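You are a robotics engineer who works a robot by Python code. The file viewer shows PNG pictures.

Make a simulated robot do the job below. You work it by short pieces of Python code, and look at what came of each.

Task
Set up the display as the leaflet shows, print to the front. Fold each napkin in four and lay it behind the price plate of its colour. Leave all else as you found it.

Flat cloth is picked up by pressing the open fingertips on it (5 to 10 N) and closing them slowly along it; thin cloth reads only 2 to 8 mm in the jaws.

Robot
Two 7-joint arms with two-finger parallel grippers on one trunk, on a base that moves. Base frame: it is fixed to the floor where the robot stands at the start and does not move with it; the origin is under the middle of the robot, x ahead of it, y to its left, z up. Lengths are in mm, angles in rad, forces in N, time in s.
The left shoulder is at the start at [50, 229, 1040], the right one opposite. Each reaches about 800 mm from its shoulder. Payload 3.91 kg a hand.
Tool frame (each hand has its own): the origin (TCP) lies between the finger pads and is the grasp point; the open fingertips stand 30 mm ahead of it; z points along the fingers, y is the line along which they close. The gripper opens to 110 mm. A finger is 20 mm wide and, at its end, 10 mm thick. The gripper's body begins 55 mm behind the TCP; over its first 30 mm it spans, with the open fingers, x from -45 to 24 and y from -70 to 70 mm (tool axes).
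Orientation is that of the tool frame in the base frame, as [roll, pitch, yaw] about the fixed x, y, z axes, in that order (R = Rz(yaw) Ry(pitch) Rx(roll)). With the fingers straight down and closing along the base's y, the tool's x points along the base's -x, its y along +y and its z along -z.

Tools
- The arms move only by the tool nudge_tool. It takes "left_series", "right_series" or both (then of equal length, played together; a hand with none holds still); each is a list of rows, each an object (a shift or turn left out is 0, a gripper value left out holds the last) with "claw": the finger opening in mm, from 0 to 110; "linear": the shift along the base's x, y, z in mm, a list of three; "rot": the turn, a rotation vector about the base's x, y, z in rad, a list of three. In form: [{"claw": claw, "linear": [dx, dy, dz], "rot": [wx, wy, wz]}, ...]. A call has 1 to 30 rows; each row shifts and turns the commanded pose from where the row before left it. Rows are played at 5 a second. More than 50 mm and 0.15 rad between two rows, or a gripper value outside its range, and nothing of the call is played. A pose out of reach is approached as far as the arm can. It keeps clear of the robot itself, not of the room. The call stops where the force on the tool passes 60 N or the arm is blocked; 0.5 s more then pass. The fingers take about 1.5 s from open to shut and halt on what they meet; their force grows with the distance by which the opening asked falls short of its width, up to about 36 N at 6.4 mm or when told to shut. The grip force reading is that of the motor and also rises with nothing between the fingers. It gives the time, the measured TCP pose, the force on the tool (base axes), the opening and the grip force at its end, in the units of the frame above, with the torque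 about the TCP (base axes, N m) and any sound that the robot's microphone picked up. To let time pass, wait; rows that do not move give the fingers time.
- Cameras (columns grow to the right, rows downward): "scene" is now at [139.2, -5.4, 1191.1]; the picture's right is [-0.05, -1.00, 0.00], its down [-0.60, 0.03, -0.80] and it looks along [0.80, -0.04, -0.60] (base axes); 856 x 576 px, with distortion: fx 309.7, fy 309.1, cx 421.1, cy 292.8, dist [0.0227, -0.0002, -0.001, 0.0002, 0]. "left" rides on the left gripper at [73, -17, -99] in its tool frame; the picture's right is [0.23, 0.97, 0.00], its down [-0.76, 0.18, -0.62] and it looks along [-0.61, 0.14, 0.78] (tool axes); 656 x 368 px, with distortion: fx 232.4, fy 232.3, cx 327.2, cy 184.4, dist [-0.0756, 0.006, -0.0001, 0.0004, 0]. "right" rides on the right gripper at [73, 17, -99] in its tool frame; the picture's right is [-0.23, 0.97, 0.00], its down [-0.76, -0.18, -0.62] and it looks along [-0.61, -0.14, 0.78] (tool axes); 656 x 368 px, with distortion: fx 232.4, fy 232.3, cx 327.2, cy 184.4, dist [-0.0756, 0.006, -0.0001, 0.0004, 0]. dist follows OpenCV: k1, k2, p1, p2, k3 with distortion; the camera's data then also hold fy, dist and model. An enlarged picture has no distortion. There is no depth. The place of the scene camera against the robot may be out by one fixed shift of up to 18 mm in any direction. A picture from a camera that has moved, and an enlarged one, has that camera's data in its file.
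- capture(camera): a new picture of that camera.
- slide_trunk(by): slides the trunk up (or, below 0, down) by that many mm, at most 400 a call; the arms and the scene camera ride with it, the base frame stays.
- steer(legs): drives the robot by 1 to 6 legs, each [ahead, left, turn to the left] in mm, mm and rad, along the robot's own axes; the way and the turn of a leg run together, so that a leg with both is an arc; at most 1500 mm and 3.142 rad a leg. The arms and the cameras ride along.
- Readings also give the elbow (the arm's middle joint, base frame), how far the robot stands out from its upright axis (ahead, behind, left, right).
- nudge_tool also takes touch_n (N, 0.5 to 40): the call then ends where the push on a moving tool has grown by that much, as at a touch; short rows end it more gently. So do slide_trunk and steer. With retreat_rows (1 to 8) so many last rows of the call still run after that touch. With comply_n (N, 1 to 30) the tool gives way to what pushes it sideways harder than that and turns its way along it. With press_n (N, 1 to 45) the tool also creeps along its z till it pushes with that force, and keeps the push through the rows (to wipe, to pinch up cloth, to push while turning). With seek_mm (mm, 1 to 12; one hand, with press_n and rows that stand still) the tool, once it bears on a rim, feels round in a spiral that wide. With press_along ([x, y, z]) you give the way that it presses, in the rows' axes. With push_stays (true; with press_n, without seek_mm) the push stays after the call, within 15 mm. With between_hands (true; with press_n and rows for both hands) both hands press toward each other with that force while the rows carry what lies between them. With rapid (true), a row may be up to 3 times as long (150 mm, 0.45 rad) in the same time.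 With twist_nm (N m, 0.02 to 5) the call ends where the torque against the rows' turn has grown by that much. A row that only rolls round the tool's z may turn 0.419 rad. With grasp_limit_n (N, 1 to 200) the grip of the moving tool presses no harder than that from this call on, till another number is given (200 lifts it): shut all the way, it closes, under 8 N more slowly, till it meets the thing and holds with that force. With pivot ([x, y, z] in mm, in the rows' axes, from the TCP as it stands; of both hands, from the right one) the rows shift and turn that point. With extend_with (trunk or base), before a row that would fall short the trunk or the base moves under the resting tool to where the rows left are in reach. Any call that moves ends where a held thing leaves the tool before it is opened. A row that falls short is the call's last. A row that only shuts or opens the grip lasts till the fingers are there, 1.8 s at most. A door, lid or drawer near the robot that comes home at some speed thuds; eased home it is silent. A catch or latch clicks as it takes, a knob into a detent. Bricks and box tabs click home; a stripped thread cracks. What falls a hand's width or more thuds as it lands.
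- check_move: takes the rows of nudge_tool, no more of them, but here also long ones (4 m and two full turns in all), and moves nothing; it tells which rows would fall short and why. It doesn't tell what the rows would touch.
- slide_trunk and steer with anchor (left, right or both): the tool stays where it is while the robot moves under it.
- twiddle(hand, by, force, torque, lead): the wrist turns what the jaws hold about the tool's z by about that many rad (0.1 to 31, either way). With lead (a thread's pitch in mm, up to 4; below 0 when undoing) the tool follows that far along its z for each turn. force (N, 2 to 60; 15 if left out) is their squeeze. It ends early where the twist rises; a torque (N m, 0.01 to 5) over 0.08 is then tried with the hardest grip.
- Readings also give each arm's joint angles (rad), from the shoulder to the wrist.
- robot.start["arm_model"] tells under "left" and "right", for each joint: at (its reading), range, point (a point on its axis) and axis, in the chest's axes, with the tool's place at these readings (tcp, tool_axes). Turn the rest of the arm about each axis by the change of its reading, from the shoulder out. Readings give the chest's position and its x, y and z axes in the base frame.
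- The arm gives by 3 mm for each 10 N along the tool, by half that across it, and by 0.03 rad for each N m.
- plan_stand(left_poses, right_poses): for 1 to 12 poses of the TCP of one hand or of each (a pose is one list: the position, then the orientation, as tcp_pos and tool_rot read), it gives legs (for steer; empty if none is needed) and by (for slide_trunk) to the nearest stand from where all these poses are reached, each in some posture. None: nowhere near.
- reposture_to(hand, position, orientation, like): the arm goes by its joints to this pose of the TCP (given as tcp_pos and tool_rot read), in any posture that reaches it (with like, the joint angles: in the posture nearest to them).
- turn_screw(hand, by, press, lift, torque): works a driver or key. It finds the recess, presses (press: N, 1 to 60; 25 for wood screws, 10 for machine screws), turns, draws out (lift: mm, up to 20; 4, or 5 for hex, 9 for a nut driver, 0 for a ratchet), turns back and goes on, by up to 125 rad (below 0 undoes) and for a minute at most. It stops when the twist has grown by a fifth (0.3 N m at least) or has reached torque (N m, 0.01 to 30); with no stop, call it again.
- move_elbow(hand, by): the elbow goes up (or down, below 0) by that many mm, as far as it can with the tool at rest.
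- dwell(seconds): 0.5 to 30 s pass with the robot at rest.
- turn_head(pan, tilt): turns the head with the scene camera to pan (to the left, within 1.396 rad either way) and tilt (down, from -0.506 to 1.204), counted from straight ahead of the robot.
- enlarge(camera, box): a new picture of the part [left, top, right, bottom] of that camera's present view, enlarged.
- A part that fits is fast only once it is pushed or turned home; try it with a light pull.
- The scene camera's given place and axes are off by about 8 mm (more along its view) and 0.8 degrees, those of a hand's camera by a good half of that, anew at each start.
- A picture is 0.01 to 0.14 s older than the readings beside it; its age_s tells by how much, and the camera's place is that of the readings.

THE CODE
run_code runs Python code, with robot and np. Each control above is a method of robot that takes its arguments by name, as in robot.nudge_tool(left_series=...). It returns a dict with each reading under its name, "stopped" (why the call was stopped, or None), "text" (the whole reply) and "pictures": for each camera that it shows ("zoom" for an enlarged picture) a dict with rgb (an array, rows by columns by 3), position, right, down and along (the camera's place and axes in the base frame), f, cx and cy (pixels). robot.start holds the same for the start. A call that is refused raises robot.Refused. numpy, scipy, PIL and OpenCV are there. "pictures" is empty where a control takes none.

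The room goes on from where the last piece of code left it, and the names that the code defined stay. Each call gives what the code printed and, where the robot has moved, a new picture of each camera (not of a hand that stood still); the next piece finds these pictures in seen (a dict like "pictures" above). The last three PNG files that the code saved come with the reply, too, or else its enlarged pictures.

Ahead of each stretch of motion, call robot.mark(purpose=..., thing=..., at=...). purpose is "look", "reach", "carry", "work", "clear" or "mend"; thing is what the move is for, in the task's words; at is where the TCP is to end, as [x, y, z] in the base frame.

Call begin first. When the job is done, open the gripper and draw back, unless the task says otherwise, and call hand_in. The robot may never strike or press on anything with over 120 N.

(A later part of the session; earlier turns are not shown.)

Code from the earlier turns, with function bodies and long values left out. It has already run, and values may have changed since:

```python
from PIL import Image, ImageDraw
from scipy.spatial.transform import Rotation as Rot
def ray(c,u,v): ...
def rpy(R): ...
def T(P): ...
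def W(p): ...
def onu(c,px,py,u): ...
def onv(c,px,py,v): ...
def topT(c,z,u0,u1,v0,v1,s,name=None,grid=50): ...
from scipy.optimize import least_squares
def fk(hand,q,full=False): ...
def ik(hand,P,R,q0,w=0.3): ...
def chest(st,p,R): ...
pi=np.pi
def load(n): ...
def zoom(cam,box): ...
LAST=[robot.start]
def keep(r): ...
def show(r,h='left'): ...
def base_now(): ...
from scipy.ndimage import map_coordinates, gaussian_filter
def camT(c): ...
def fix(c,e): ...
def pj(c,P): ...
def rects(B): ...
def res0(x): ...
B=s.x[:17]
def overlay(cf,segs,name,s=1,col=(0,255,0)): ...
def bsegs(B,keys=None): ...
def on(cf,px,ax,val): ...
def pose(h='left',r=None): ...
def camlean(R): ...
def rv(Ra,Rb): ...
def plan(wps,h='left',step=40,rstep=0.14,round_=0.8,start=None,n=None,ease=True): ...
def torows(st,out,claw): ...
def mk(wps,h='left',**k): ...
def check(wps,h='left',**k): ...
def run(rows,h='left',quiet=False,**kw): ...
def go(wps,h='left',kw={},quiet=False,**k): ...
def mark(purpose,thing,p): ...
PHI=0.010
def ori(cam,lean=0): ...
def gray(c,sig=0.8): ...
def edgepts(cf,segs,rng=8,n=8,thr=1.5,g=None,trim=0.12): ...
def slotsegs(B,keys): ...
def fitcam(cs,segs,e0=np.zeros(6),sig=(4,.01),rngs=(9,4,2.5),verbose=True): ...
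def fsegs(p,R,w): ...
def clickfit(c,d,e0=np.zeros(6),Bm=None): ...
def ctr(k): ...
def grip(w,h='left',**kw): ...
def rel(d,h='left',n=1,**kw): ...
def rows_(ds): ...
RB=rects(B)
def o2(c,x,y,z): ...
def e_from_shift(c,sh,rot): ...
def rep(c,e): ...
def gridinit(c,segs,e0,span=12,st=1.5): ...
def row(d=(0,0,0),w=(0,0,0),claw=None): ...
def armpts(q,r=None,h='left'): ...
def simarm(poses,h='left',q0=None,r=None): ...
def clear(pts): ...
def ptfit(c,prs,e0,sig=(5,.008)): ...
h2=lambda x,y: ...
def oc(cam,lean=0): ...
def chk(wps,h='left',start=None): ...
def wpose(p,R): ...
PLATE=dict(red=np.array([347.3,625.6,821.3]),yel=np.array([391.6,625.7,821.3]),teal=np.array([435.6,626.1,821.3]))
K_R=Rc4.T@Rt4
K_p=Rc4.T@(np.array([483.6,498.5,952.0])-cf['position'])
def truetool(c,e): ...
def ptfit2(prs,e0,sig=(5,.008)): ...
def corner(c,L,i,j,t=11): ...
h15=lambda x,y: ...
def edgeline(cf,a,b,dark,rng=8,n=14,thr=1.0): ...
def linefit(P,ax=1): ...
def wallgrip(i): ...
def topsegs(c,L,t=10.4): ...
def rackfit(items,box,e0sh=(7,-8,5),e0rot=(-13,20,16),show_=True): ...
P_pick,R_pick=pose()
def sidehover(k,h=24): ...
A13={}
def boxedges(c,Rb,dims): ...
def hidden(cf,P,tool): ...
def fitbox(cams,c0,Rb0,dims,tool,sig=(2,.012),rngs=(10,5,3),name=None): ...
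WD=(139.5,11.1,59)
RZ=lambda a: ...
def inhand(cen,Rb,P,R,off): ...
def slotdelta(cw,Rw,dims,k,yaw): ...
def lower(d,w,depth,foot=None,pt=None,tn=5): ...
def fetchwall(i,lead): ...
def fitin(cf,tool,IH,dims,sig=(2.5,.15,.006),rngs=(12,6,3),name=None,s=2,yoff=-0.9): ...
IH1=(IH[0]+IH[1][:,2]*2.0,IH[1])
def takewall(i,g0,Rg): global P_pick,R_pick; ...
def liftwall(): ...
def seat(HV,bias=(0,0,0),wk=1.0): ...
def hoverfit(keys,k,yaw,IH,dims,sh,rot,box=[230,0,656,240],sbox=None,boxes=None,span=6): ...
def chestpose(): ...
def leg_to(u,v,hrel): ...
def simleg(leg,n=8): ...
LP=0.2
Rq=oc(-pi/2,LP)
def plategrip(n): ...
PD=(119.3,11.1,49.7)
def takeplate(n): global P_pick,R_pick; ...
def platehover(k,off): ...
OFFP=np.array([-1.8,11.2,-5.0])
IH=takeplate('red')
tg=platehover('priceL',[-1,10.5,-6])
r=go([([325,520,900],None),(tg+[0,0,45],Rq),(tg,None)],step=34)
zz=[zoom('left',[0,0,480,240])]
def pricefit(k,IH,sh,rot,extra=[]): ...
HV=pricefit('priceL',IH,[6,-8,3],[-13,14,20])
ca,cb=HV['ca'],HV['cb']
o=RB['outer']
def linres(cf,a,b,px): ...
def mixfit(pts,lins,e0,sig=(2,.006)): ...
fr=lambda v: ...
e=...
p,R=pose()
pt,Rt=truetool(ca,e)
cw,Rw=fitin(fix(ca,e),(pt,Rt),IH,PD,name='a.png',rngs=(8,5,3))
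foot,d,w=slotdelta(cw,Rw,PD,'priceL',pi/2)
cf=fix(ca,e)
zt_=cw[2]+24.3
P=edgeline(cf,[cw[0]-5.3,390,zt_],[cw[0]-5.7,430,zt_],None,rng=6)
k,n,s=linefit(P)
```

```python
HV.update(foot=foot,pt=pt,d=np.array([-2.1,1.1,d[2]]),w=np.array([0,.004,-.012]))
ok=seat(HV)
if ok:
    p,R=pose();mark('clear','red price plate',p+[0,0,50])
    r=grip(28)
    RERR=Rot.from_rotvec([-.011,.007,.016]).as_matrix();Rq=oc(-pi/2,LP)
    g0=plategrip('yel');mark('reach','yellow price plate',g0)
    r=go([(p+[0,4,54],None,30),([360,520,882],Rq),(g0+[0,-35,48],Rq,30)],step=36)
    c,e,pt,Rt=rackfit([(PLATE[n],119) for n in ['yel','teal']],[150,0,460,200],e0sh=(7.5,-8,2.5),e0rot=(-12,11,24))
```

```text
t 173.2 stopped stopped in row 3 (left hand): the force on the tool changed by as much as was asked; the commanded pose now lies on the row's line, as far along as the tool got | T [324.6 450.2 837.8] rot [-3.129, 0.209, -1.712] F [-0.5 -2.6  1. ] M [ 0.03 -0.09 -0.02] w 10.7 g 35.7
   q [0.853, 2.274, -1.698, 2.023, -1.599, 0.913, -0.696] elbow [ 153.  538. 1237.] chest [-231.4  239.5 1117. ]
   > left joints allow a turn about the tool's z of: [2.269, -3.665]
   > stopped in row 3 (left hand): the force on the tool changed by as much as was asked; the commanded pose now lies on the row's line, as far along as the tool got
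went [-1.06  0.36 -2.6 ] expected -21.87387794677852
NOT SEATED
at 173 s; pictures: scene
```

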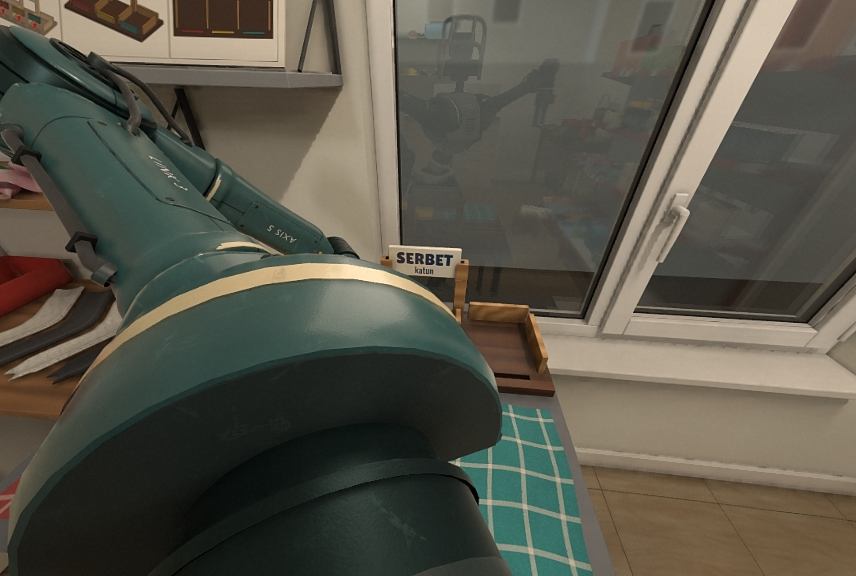

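```python
ca2=zoom('left',[285,0,445,190]);cc=zoom('left',[280,140,400,245]);L=robot.capture(camera='left')['pictures']['left']
Image.fromarray(ca2['rgb']).resize((1312,746),Image.BICUBIC).save('a.png');overlay(fix(cc,e),[(e_[0],e_[1]) for e_ in boxedges(cw+[-1,.4,-2.6],Rw,PD)],'b.png',2)
Image.fromarray(zoom('left',[0,0,656,368])['rgb']).resize((1312,746),Image.BICUBIC).save('c.png')
print(LAST[0]['text'])
```

```text
time_s: 173.2
left_tcp_pos: [883.8, 73.0, 837.8]
left_tool_rot: [-3.129, 0.209, -1.712]
left_wrist_force: [-0.8, -2.5, 1.0]
left_ft_torque: [0.02, -0.09, -0.02]
left_width: 10.7
left_gripper_force: 35.7
left_joint angles: [0.853, 2.274, -1.698, 2.023, -1.599, 0.913, -0.696]
left_elbow: [725.7, 183.8, 1237.0]
right_tcp_pos: [334.5, -477.1, 1115.9]
right_tool_rot: [-3.14, -0.011, 1.908]
right_wrist_force: [-0.2, 0.0, 0.2]
right_ft_torque: [-0.01, -0.03, 0.0]
right_width: 110.0
right_gripper_force: 0.1
right_joint angles: [2.114, 0.567, -1.639, 1.756, -1.07, 1.712, -1.934]
right_elbow: [40.0, -452.1, 1256.0]
left joints allow a turn about the tool's z of: [2.269, -3.665]
trunk travel left (down, up): [-337.0, 166.0]
robot x, y, heading: [303.6, -61.5, -1.237]
stands out: [450.0, 300.0, 640.0, 440.0]
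chest position: [304.3, -60.0, 1117.0]
chest axes: [[0.3292, -0.9443, -0.0003], [0.9443, 0.3292, 0.0003], [-0.0002, -0.0003, 1.0]]
head pan, tilt: [1.203, 0.6]
stopped in row 3 (left hand): the force on the tool changed by as much as was asked; the commanded pose now lies on the row's line, as far along as the tool got
at 173 s; pictures: a.png, b.png, c.png
```

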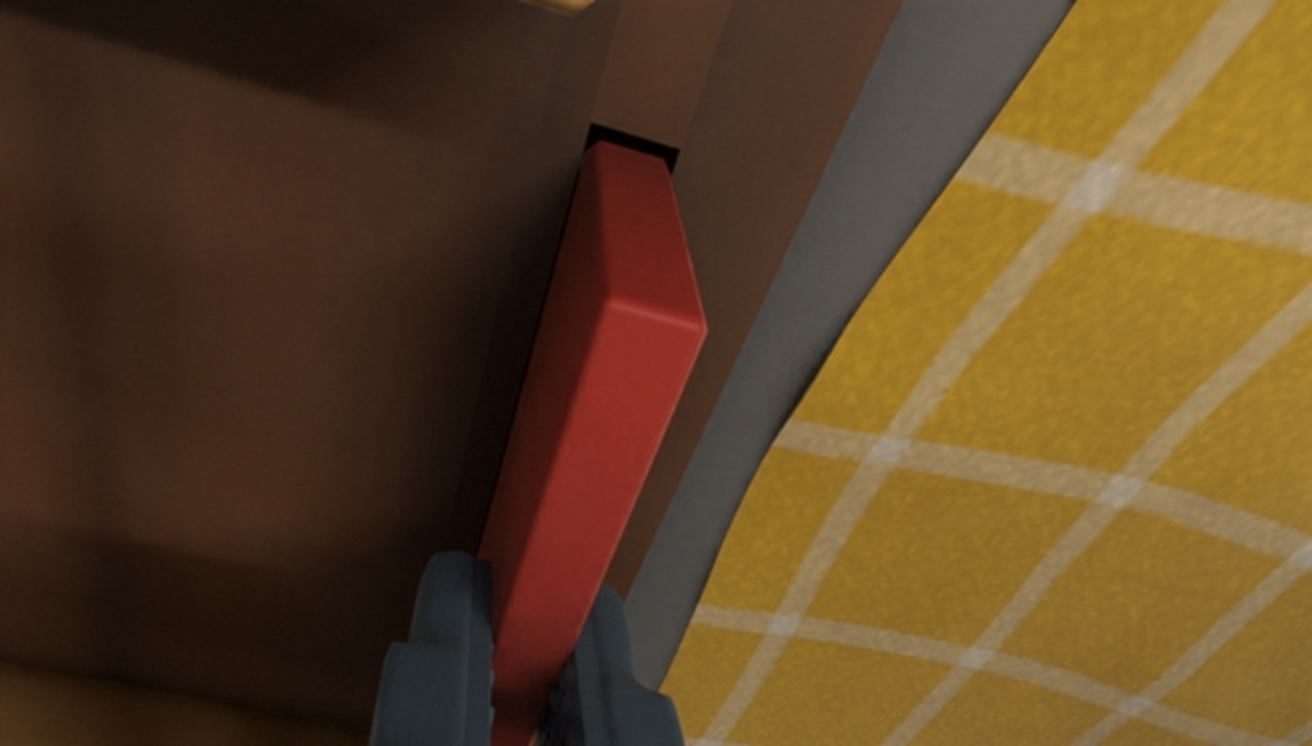

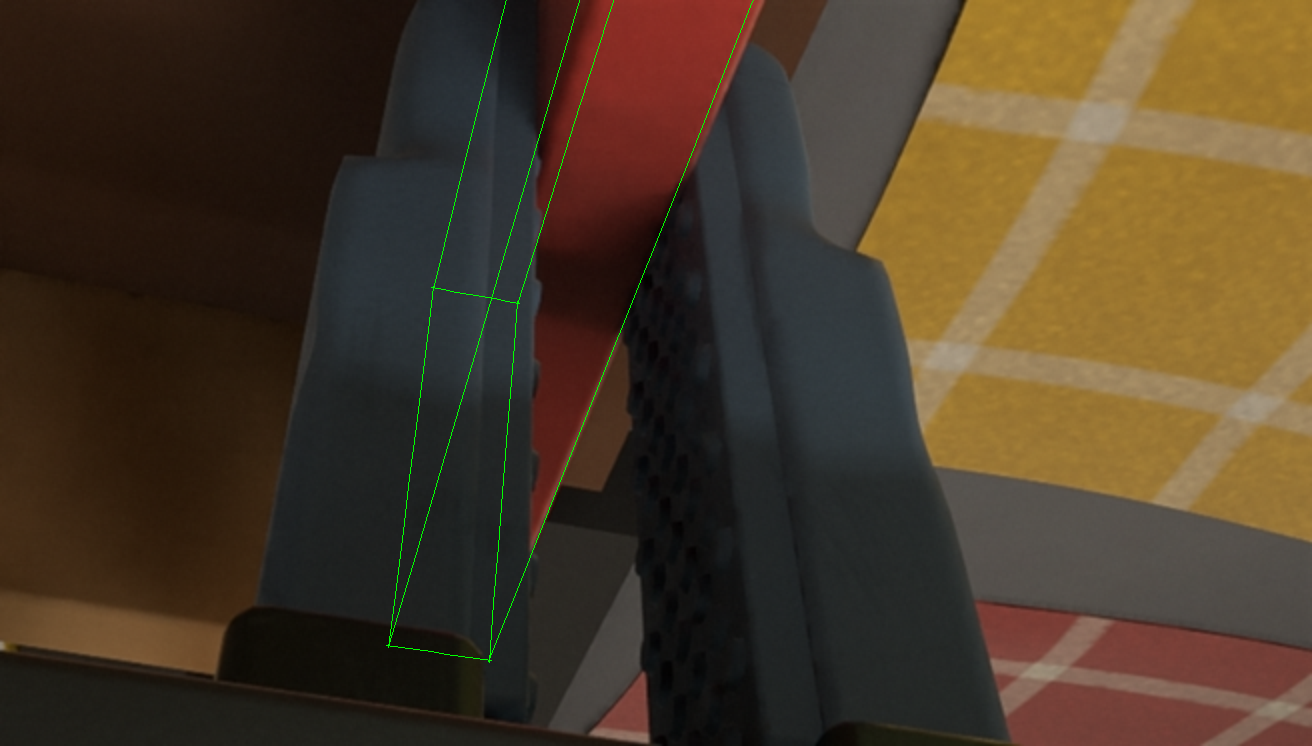

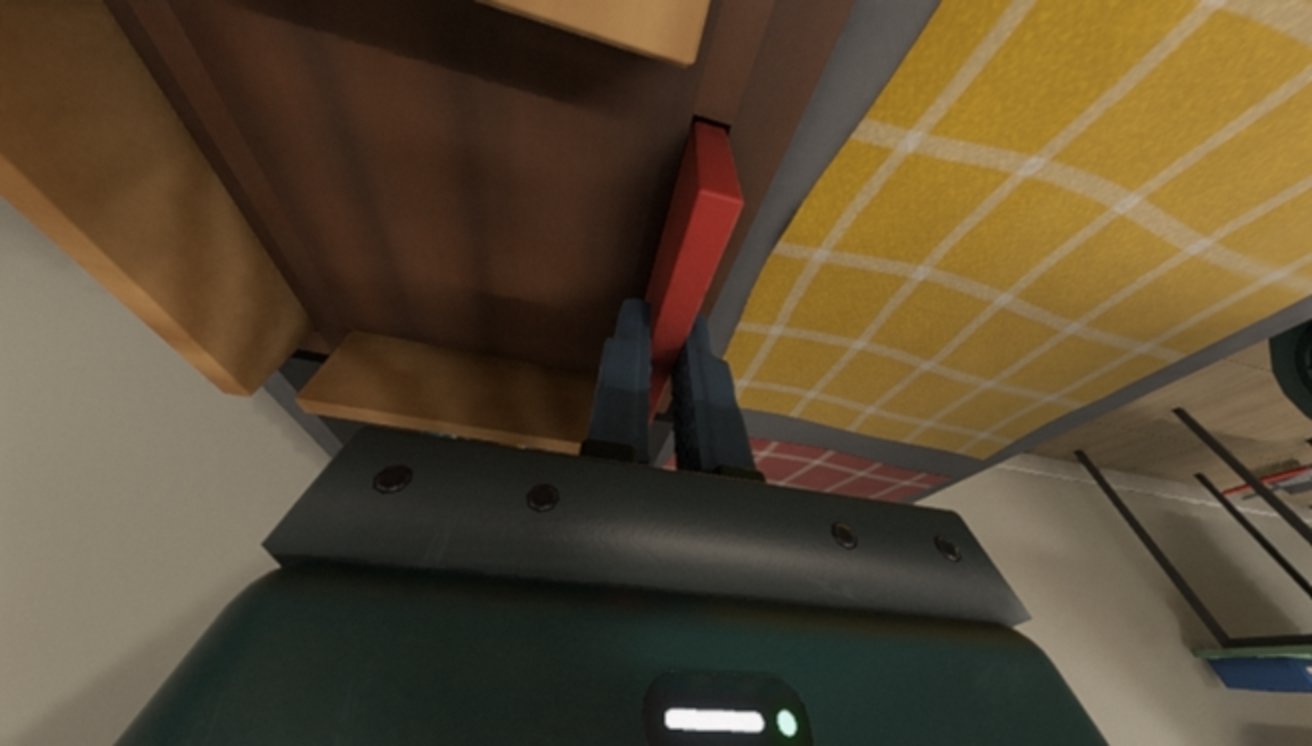

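```python
p0=pose()[0]
r=run([row([-0.2,-1.3,0.3])]+rows_([[0,0,-3]]*2+[[0,0,-4]]*4+[[0,0,-3]]),touch_n=5)
print(pose()[0]-p0,'z vs pick',pose()[0][2]-P_pick[2])
ca3=zoom('left',[285,0,445,190])
```

```text
t 174.5 stopped stopped in row 4 (left hand): the force on the tool changed by as much as was asked; the commanded pose now lies on the row's line, as far along as the tool got | T [323.7 450.1 837.7] rot [-3.131, 0.213, -1.71] F [-0.7 -0.9  0.7] M [ 0.07 -0.06  0.  ] w 10.7 g 35.9
   q [0.85, 2.274, -1.696, 2.026, -1.6, 0.913, -0.691] elbow [ 153.  538. 1237.] chest [-231.3  239.7 1117. ]
   > left joints allow a turn about the tool's z of: [2.269, -3.665]
   > stopped in row 4 (left hand): the force on the tool changed by as much as was asked; the commanded pose now lies on the row's line, as far along as the tool got
[-0.89 -0.12 -0.1 ] z vs pick 18.100000000000023
at 174 s; pictures: scene, 264_zoom.png
```

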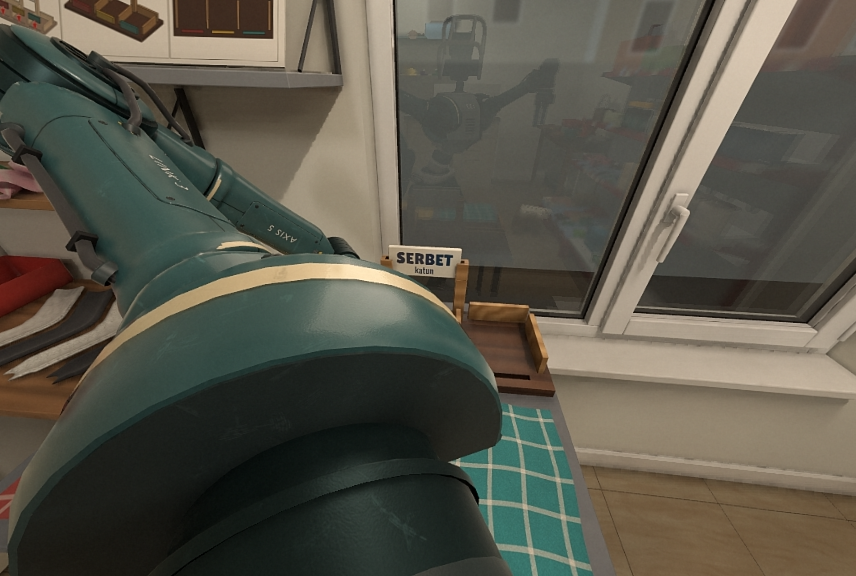

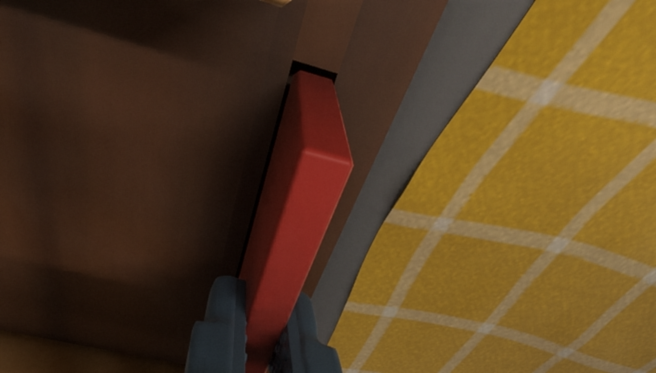

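```python
def toolcam(c):
    "the picture with its camera in the tool frame"
    c2=dict(c);Rm=K_R.T;c2['position']=-Rm@K_p;c2['right'],c2['down'],c2['along']=Rm.T;return c2
def silh(c,IH,dims,ts=np.linspace(.06,.42,10),yy=4.7):
    cf=toolcam(c);Rb=IH[1];xb=Rb[:,0]*np.sign(-Rb[0,0]);zb=Rb[:,2];cen=IH[0]*[1,0,1]
    a=cen-xb*dims[0]/2+zb*(dims[2]/2-.5);a[1]=yy;b=a+xb*dims[0];b[1]=yy
    g=gaussian_filter(np.linalg.norm(c['rgb'].astype(float),axis=2),.8);out=[]
    for t in list(ts)+[.7,.75,.8]:
        P=a+(b-a)*t
        ob=edgepts(cf,[(P-xb*2,P+xb*2,None)],7,n=3,thr=.5,g=g)
        if ob:
            o_,d_=ray(cf,*ob[len(ob)//2][2]);Pz=o_+d_*((a-o_)@zb)/(d_@zb);Py=o_+d_*(yy-o_[1])/d_[1]
            out.append((round((Pz-cen)@xb),round(Pz[1],2),round((Py-a)@zb,1)))
    return out
print('wall',silh(A13['l'],IH1,WD))
print('plate hover',silh(ca,IH,PD))
print('plate now',silh(ca3,IH,PD))
cf=toolcam(ca3);Rb=IH[1];xb=Rb[:,0]*np.sign(-Rb[0,0]);zb=Rb[:,2]
for n,px in dict(topfront=(354,165),botfront=(333,80),botback=(297,70),topback=(305,150)).items():
    o_,d_=ray(cf,*px);yy=4.6 if 'front' in n else -6.2;Py=o_+d_*(yy-o_[1])/d_[1];print(n,((Py-IH[0])@xb).round(1),((Py-IH[0])@zb).round(1))
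```

```text
wall [(-61, np.float64(5.44), np.float64(1.6)), (-56, np.float64(5.45), np.float64(1.7)), (-50, np.float64(5.41), np.float64(1.6)), (-44, np.float64(5.28), np.float64(1.3)), (-39, np.float64(5.15), np.float64(1.0)), (-33, np.float64(5.52), np.float64(1.8)), (-28, np.float64(5.41), np.float64(1.6)), (-22, np.float64(5.29), np.float64(1.3)), (-17, np.float64(5.08), np.float64(0.9)), (-11, np.float64(5.06), np.float64(0.8)), (25, np.float64(1.42), np.float64(-8.6)), (34, np.float64(3.48), np.float64(-2.9)), (41, np.float64(4.06), np.float64(-1.5))]
plate hover [(-53, np.float64(3.54), np.float64(-3.9)), (-48, np.float64(3.52), np.float64(-4.0)), (-43, np.float64(3.5), np.float64(-4.0)), (-38, np.float64(3.47), np.float64(-4.1)), (-34, np.float64(3.46), np.float64(-4.2)), (-29, np.float64(3.46), np.float64(-4.2)), (-24, np.float64(3.43), np.float64(-4.3)), (-19, np.float64(3.43), np.float64(-4.3)), (-14, np.float64(4.42), np.float64(-0.9)), (-9, np.float64(6.46), np.float64(5.3))]
plate now [(-53, np.float64(3.42), np.float64(-4.3)), (-48, np.float64(3.4), np.float64(-4.4)), (-43, np.float64(3.39), np.float64(-4.4)), (-38, np.float64(3.38), np.float64(-4.5)), (-34, np.float64(3.39), np.float64(-4.4)), (-29, np.float64(3.37), np.float64(-4.5)), (-24, np.float64(3.38), np.float64(-4.5)), (-19, np.float64(3.41), np.float64(-4.4)), (-15, np.float64(2.94), np.float64(-6.1)), (-9, np.float64(6.47), np.float64(5.3))]
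topfront -59.5 20.7
botfront -59.3 -30.5
botback -60.1 -26.9
topback -60.9 23.0
at 174 s; pictures: none, as the robot has not moved
```

```python
IHr=(IH[0]-IH[1][:,2]*5.0,IH[1])
r_=RB['priceL'];cen=ctr('priceL');a,b=fr(cen[1]-100),fr(cen[1]+20)
sg=[(r_['BR'],r_['FR'],cen)]*3+[(a,b,(a+b)/2+[10,0,0])]*2+[(r_['BR'],r_['BR']+(r_['BL']-r_['BR'])*.5,cen-[0,30,0])]
e3=fitcam([ca3],sg,e,rngs=(5,3,2),sig=(1.0,.003));rep(ca3,e3)
p,R=pose();pt,Rt=truetool(ca3,e3);print('true',pt,'told-true',(p-pt).round(1),'rot err',(rv(R,Rt)*1000).round())
cw,Rw=fitin(fix(ca3,e3),(pt,Rt),IHr,PD,name='a.png',rngs=(8,5,3),yoff=-.6);foot,d,w=slotdelta(cw,Rw,PD,'priceL',pi/2)
Image.fromarray(ca3['rgb']).resize((1312,746),Image.BICUBIC).save('b.png')
```

```text
fit n 31 med res px 0.0323755825855182 e [-4.94 -4.94 -7.77] [ 3.55 31.58 -8.5 ]
cam shift in T [ 6.72 -7.87  1.46] rot [-8.14 12.19 29.45]
true [324.33 439.65 842.21] told-true [-0.6 10.4 -4.5] rot err [-9.  6. 20.]
in-hand fit n 27 med 0.72 x [-0.28  0.03  1.99 -0.23 -0.11]
foot to slot [ 1.27 -0.65  0.47] turn [ 0.8  4.2 -5.2]
at 174 s; pictures: a.png, b.png
```

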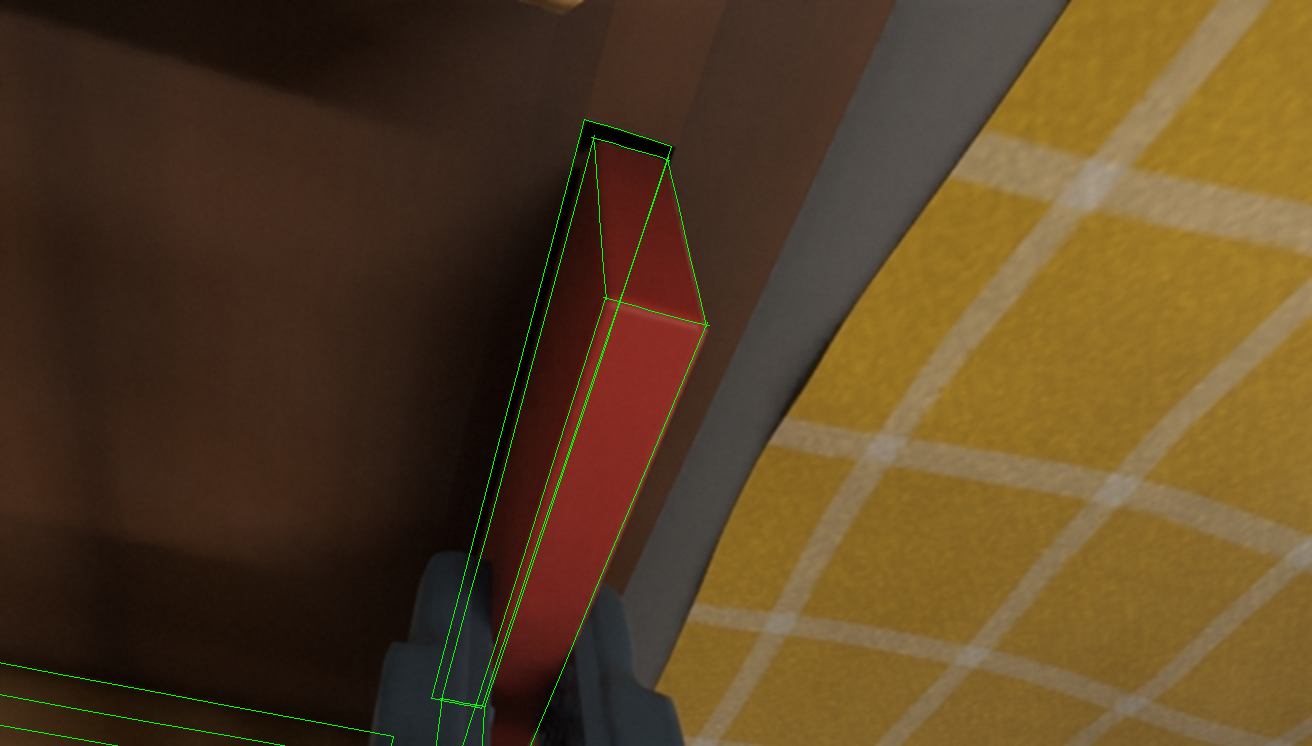

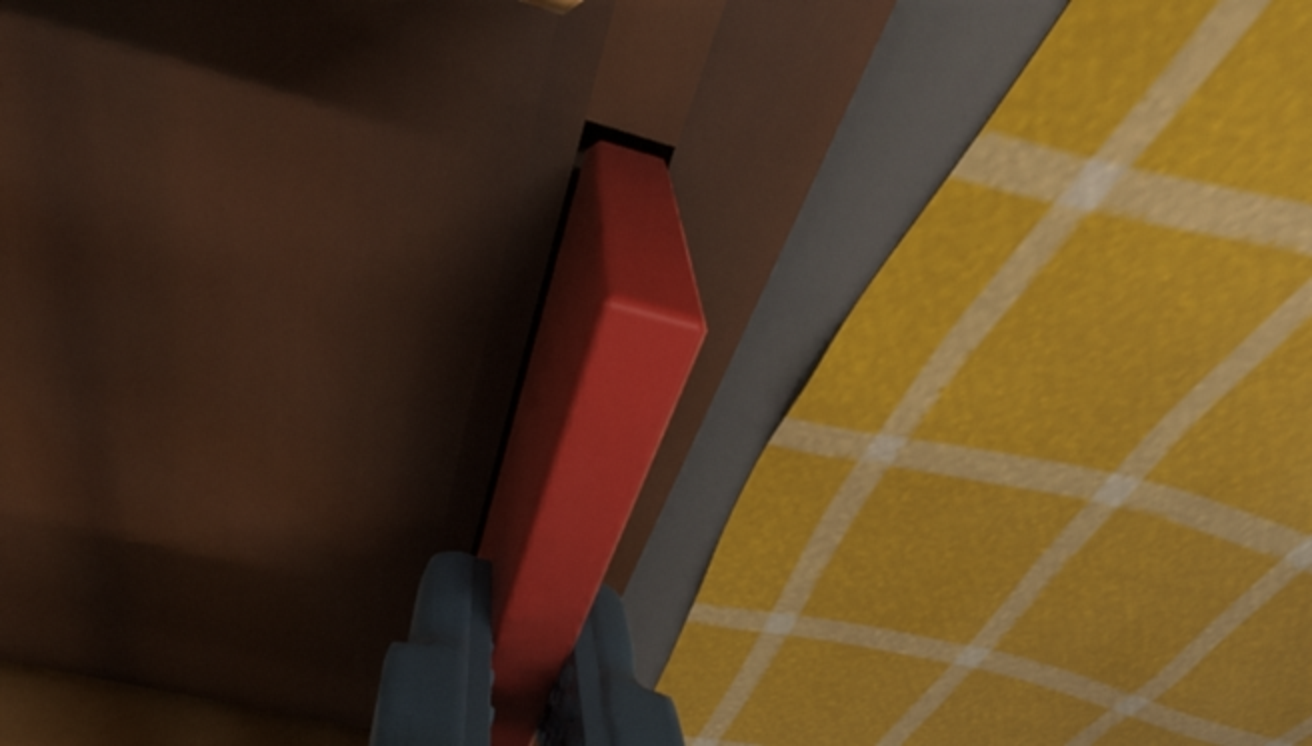

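```python
p0=pose()[0];mark('mend','red price plate',p0+[1,-1,-13])
r=run([row([0,0,2.5]),row([1.0,-0.9,0],[0,0.002,-.003]),row()]+rows_([[0,0,-3]]*2+[[0,0,-4]]*3+[[0,0,-3]]*2),touch_n=5)
print(pose()[0]-p0,'z vs pick',pose()[0][2]-P_pick[2])
ca4=zoom('left',[285,0,445,190])
```

```text
t 176.8 stopped stopped in row 9 (left hand): the force on the tool changed by as much as was asked; the commanded pose now lies on the row's line, as far along as the tool got | T [324.6 449.2 824.9] rot [-3.138, 0.216, -1.717] F [-0.5  0.1  0. ] M [ 0.  -0.1  0. ] w 10.7 g 36.2
   q [0.84, 2.234, -1.719, 2.007, -1.618, 0.888, -0.674] elbow [ 164.  534. 1232.] chest [-231.3  239.8 1117.1]
   > left joints allow a turn about the tool's z of: [2.269, -3.665]
   > stopped in row 9 (left hand): the force on the tool changed by as much as was asked; the commanded pose now lies on the row's line, as far along as the tool got
[  0.83  -0.9  -12.8 ] z vs pick 5.2999999999999545
at 177 s; pictures: scene, left, 267_zoom.png
```

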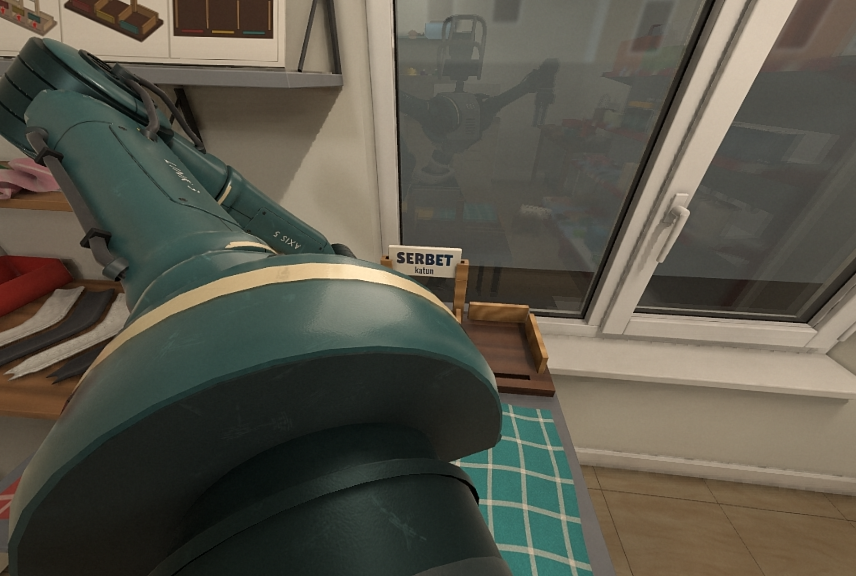

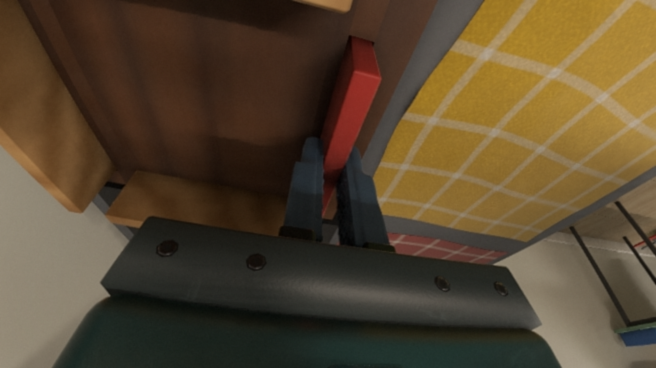

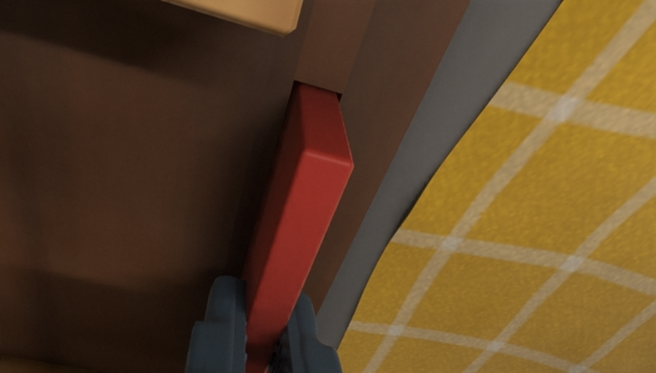

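```python
p,R=pose();mark('clear','red price plate',p+[0,0,50])
r=grip(28)
RERR=Rot.from_rotvec([-.011,.007,.017]).as_matrix();Rq=oc(-pi/2,LP)
g0=plategrip('yel');mark('reach','yellow price plate',g0)
r=go([(p+[0,4,52],None,30),([360,520,882],Rq),(g0+[0,-35,48],Rq,30)],step=36)
c,e,pt,Rt=rackfit([(PLATE[n],119) for n in ['yel','teal']],[150,0,460,200],e0sh=(7.5,-8,2.5),e0rot=(-12,11,24))
```

```text
t 177.3 stopped None | T [324.4 449.3 824.9] rot [-3.138, 0.216, -1.717] F [-0.9 -0.  -0.4] M [ 0.01 -0.11 -0.02] w 27.7 g 0.0
   q [0.84, 2.234, -1.719, 2.007, -1.618, 0.888, -0.674] elbow [ 164.  534. 1232.] chest [-231.3  239.8 1117.1]
   > left joints allow a turn about the tool's z of: [2.269, -3.665]
t 179.3 stopped None | T [390.6 599.9 867.8] rot [-3.135, 0.211, -1.712] F [-0.8 -0.1  0. ] M [ 0.02 -0.11 -0.02] w 30.9 g 0.0
   q [1.012, 2.307, -1.833, 1.487, -1.309, 0.988, -1.372] elbow [ 135.  558. 1216.] chest [-231.3  239.8 1117.1]
   > left joints allow a turn about the tool's z of: [1.571, -5.76]
fit n 32 med res px 0.2479382439144699 e [-6.69 -6.24 -5.3 ] [11.74 29.55 -8.24]
cam shift in T [ 8.33 -6.43 -1.01] rot [-15.68   9.48  27.26]
true [392.95 590.1  868.98] told-true [-2.4  9.8 -1.2] rot err [-17.   2.  17.]
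at 179 s; pictures: scene, left, a.png
```

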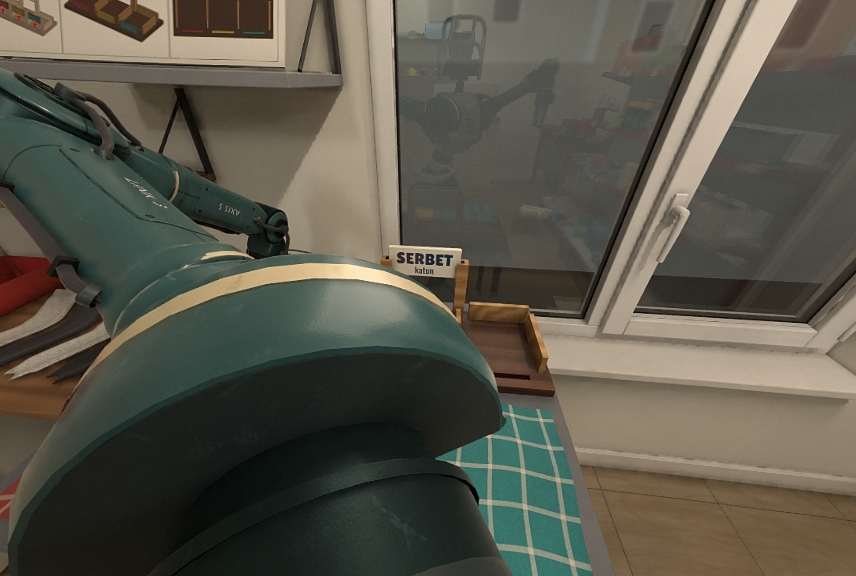

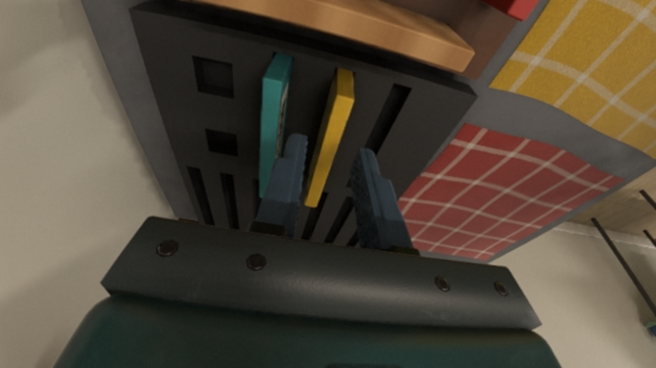

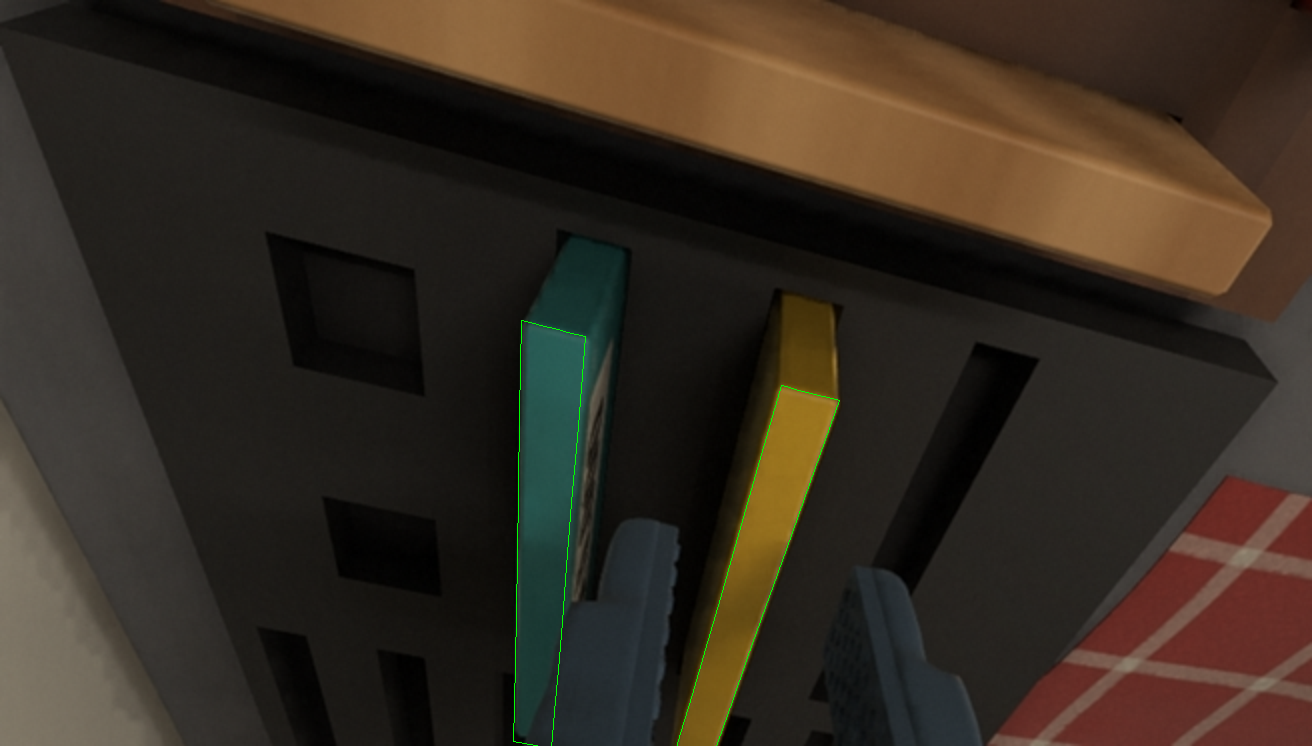

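```python
OFFP=np.array([-2.4,11.0,-4.8])
IH=takeplate('yel')
def sil(IH):
    s=silh(zoom('left',[285,0,445,190]),IH,PD,yy=5.3)[:7];a=np.array(s);k=np.polyfit(a[:,0],a[:,2],1);print('top edge vs model',a[:,2].round(1),'mean',a[:,2].mean().round(1),'slope',k[0].round(3));return a[:,2].mean()
s0_=sil(IH)
tg=platehover('priceM',[-0.8,10.3,-5.5])+[0,0,5];mark('carry','yellow price plate',tg-[0,0,27])
r=go([(P_pick+[0,0,30],None),(P_pick+[-3,0,84],None)],step=20,round_=.5);assert not r['stopped']
s1_=sil(IH)
r=go([([335,480,908],None),(tg+[0,0,58],Rq),(tg,None)],step=36,round_=.6)
s2_=sil(IH)
```

```text
t 181.5 stopped None | T [388.9 633.4 820.7] rot [-3.135, 0.209, -1.712] F [-1.  -0.4 -0.1] M [ 0.08 -0.09  0.  ] w 11.1 g 35.9
   q [1.131, 2.238, -2.028, 1.344, -1.281, 0.895, -1.471] elbow [ 148.  562. 1185.] chest [-231.3  239.8 1117.1]
   > left joints allow a turn about the tool's z of: [1.571, -5.76]
top edge vs model [-0.1 -0.2 -0.1 -0.2 -0.2 -0.2 -0.3] mean -0.2 slope -0.005
t 183.1 stopped None | T [386.6 632.4 904.9] rot [-3.135, 0.211, -1.71] F [-0.9 -0.4 -0.9] M [ 0.06 -0.11 -0.03] w 11.1 g 35.9
   q [1.002, 2.375, -1.787, 1.424, -1.255, 1.061, -1.504] elbow [ 119.  563. 1226.] chest [-231.3  239.8 1116.5]
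   > left joints allow a turn about the tool's z of: [1.396, -5.76]
top edge vs model [-0.  -0.  -0.  -0.  -0.1 -0.2 -0.3] mean -0.1 slope -0.011
t 186.4 stopped None | T [326.5 282.5 845.7] rot [-3.129, 0.21, -1.712] F [-0.8 -0.1 -0.1] M [ 0.01 -0.11 -0.02] w 11.1 g 35.9
   q [0.571, 1.948, -1.14, 2.077, -1.604, 1.155, -0.246] elbow [ 238.  473. 1204.] chest [-231.3  239.8 1117.3]
   > left joints allow a turn about the tool's z of: [2.618, -3.142]
top edge vs model [-0.5 -0.4 -0.5 -0.6 -0.5 -0.5 -0.5] mean -0.5 slope -0.002
at 186 s; pictures: scene, left, 275_zoom.png, 277_zoom.png, 279_zoom.png
```

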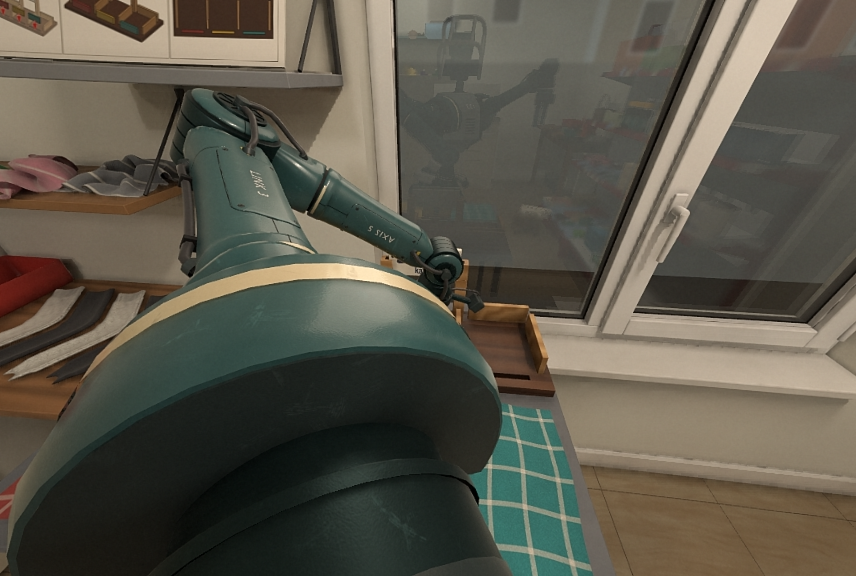

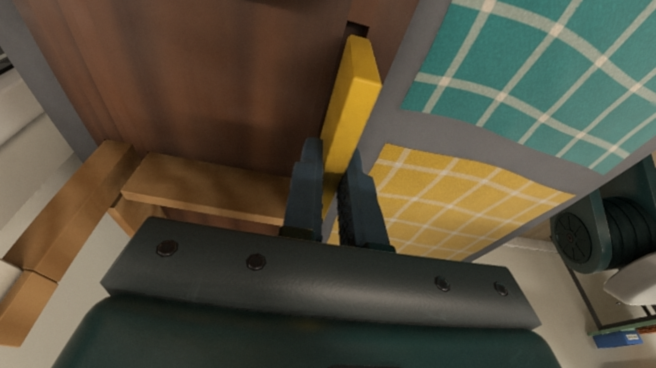

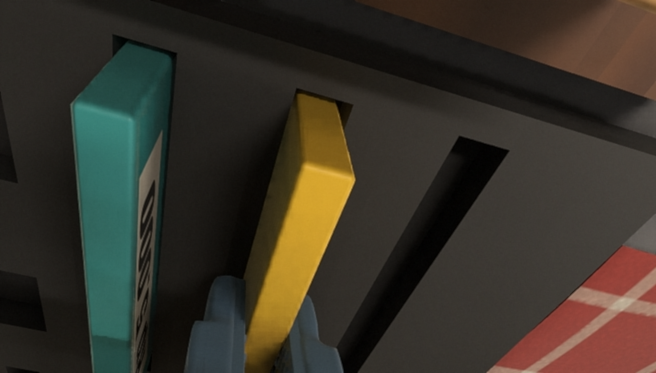

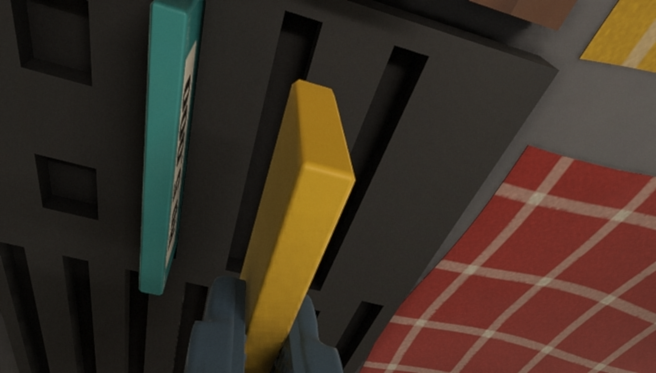

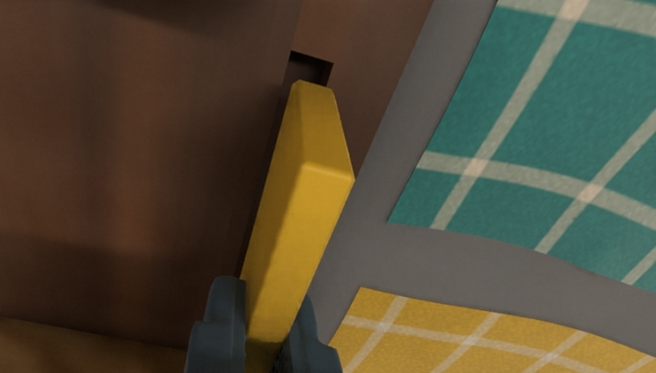

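```python
def pricefit(k,IH,sh,rot):
    ca=zoom('left',[285,0,445,190]);cb=zoom('left',[0,0,480,240])
    r_=RB[k];cen=ctr(k);a,b=fr(cen[1]-110),fr(cen[1]+25)
    sg=[(r_['BR'],r_['FR'],cen)]*3+[(a,b,(a+b)/2+[10,0,0])]*2+[(r_['BR'],r_['BR']+(r_['BL']-r_['BR'])*.05,cen-[0,57,0]),(r_['FR'],r_['FR']+(r_['FL']-r_['FR'])*.04,cen-[0,58,0])]*2
    e=fitcam([ca,cb],sg,e_from_shift(ca,sh,rot),rngs=(8,4,2.5),sig=(1.2,.004));rep(ca,e)
    p,R=pose();pt,Rt=truetool(ca,e);print('true',pt,'told-true',(p-pt).round(1),'rot err',(rv(R,Rt)*1000).round())
    cw,Rw=fitin(fix(ca,e),(pt,Rt),IH,PD,name='a.png',rngs=(8,5,3),yoff=-.5);foot,d,w=slotdelta(cw,Rw,PD,k,pi/2)
    overlay(fix(cb,e),bsegs(B),'b.png',2);cf=fix(ca,e)
    P=edgeline(cf,fr(cen[1]-70),fr(cen[1]+5),[1,0,0],rng=6);k1,n,s=linefit(P);print('front edge yaw',round(-k1[0],4),n,s)
    zt_=cw[2]+24.3
    P=edgeline(cf,[cw[0]-5.0,cw[1]-52,zt_],[cw[0]-5.5,cw[1]-20,zt_],None,rng=6);k2,n,s=linefit(P);print('plate edge yaw',round(-k2[0],4),n,s,'turn',round(k2[0]-k1[0],4))
    return dict(foot=foot,d=d,w=w,pt=pt,cw=cw,Rw=Rw,e=e,ca=ca,cb=cb)
HV=pricefit('priceM',IH,[6,-8.5,3],[-9,14,22])
```

```text
fit n 56 med res px 0.12206086033237123 e [-4.39 -3.53 -8.66] [ 0.5  31.21 -3.84]
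cam shift in T [ 6.02 -7.8   3.12] rot [-5.71 16.3  26.29]
true [326.21 272.31 851.92] told-true [ 0.3 10.2 -6.2] rot err [-8. 10. 17.]
in-hand fit n 25 med 1.0 x [ 0.8   0.02  0.64 -0.31  0.06]
foot to slot [  1.14  -1.57 -13.35] turn [-3.4  2.3  0.4]
front edge yaw 0.027 26 0.29
plate edge yaw 0.0114 42 0.01 turn 0.0156
at 186 s; pictures: a.png, b.png
```

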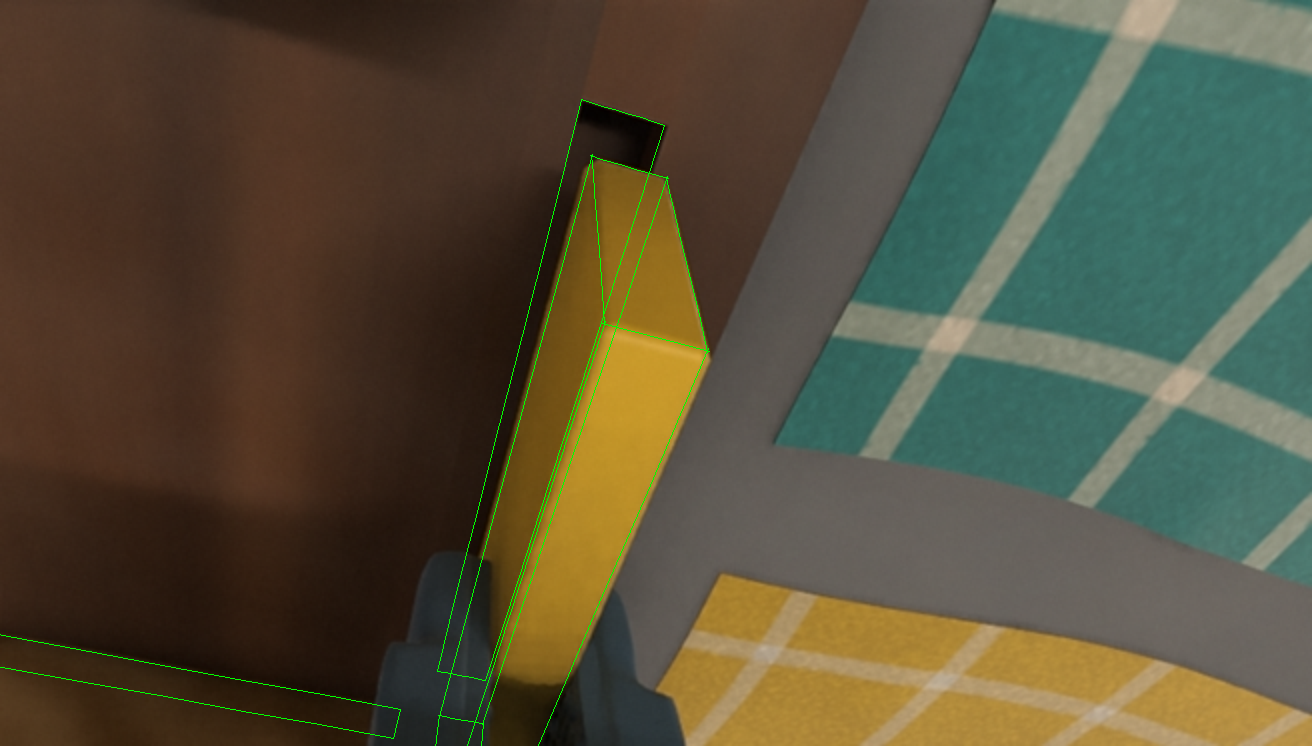

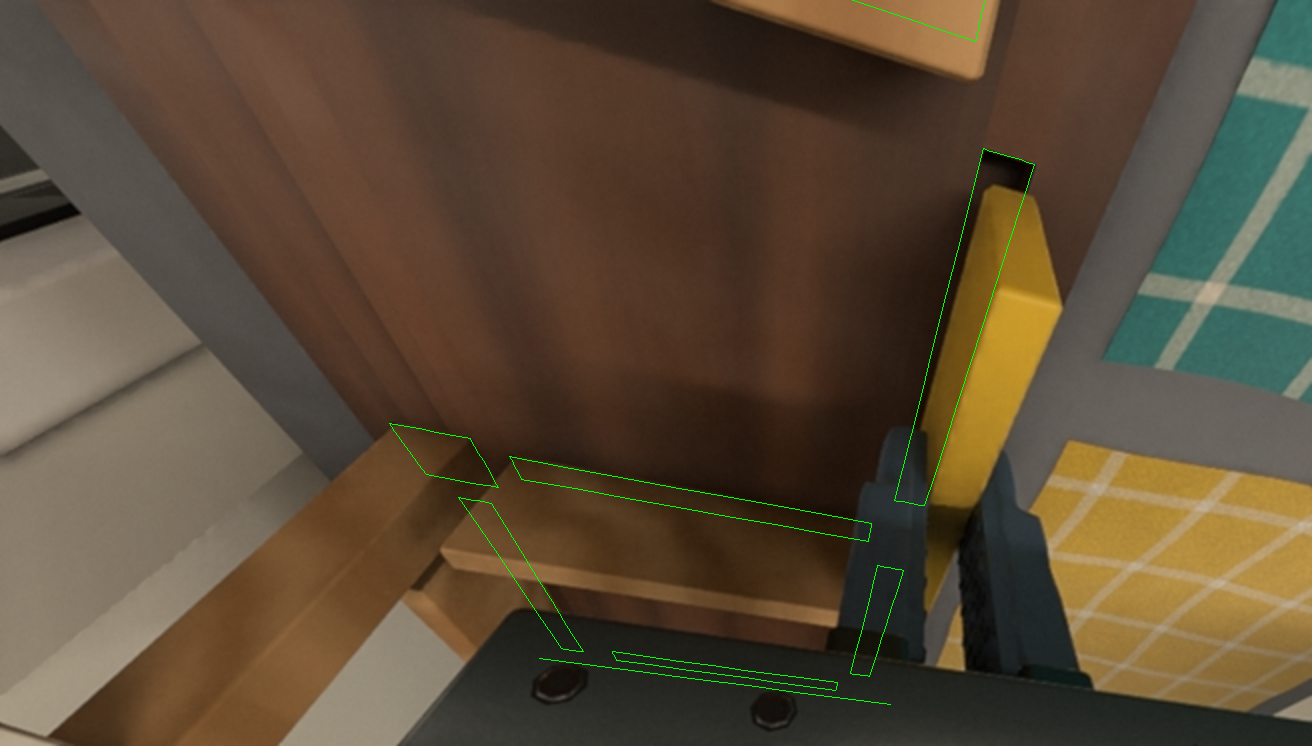

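```python
ok=seat(HV,(-0.1,-0.3,0))
if ok:
    p,R=pose();mark('clear','yellow price plate',p+[0,0,50])
    r=grip(28)
    OFFP=np.array([-2.7,11.0,-4.8])
    g0=plategrip('teal');mark('reach','teal price plate',g0)
    r=go([(p+[0,4,58],None,30),([385,500,888],Rq),(g0+[0,-35,52],Rq,30),(g0+[0,-10,26],Rq),(g0,None)],step=36)
```

```text
t 188.6 stopped stopped in row 9 (left hand): the force on the tool changed by as much as was asked; the commanded pose now lies on the row's line, as far along as the tool got | T [327.7 280.9 818.3] rot [-3.129, 0.208, -1.714] F [-0.8 -0.1  0.9] M [-0.01 -0.08 -0.03] w 11.1 g 36.2
   q [0.536, 1.887, -1.171, 2.04, -1.658, 1.107, -0.218] elbow [ 248.  466. 1189.] chest [-231.4  239.8 1117.2]
   > left joints allow a turn about the tool's z of: [2.793, -3.142]
   > stopped in row 9 (left hand): the force on the tool changed by as much as was asked; the commanded pose now lies on the row's line, as far along as the tool got
went [  1.22  -1.55 -27.4 ] expected -27.34811928595741
seated
t 189.2 stopped None | T [327.6 281.  818.3] rot [-3.129, 0.208, -1.714] F [-0.9 -0.5  0.2] M [ 0.07 -0.11 -0.03] w 28.1 g 0.2
   q [0.536, 1.888, -1.173, 2.04, -1.658, 1.105, -0.218] elbow [ 248.  466. 1189.] chest [-231.3  239.8 1117.3]
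   > left joints allow a turn about the tool's z of: [2.793, -3.142]
t 192.7 stopped None | T [433.4 633.5 820.7] rot [3.14, 0.213, -1.715] F [-0.7 -0.3 -0.4] M [ 0.04 -0.09 -0.02] w 31.1 g 0.0
   q [1.087, 2.075, -2.042, 1.112, -1.105, 0.925, -1.592] elbow [ 189.  536. 1171.] chest [-231.3  239.7 1116.9]
   > left joints allow a turn about the tool's z of: [1.396, -5.411]
at 193 s; pictures: scene, left
```

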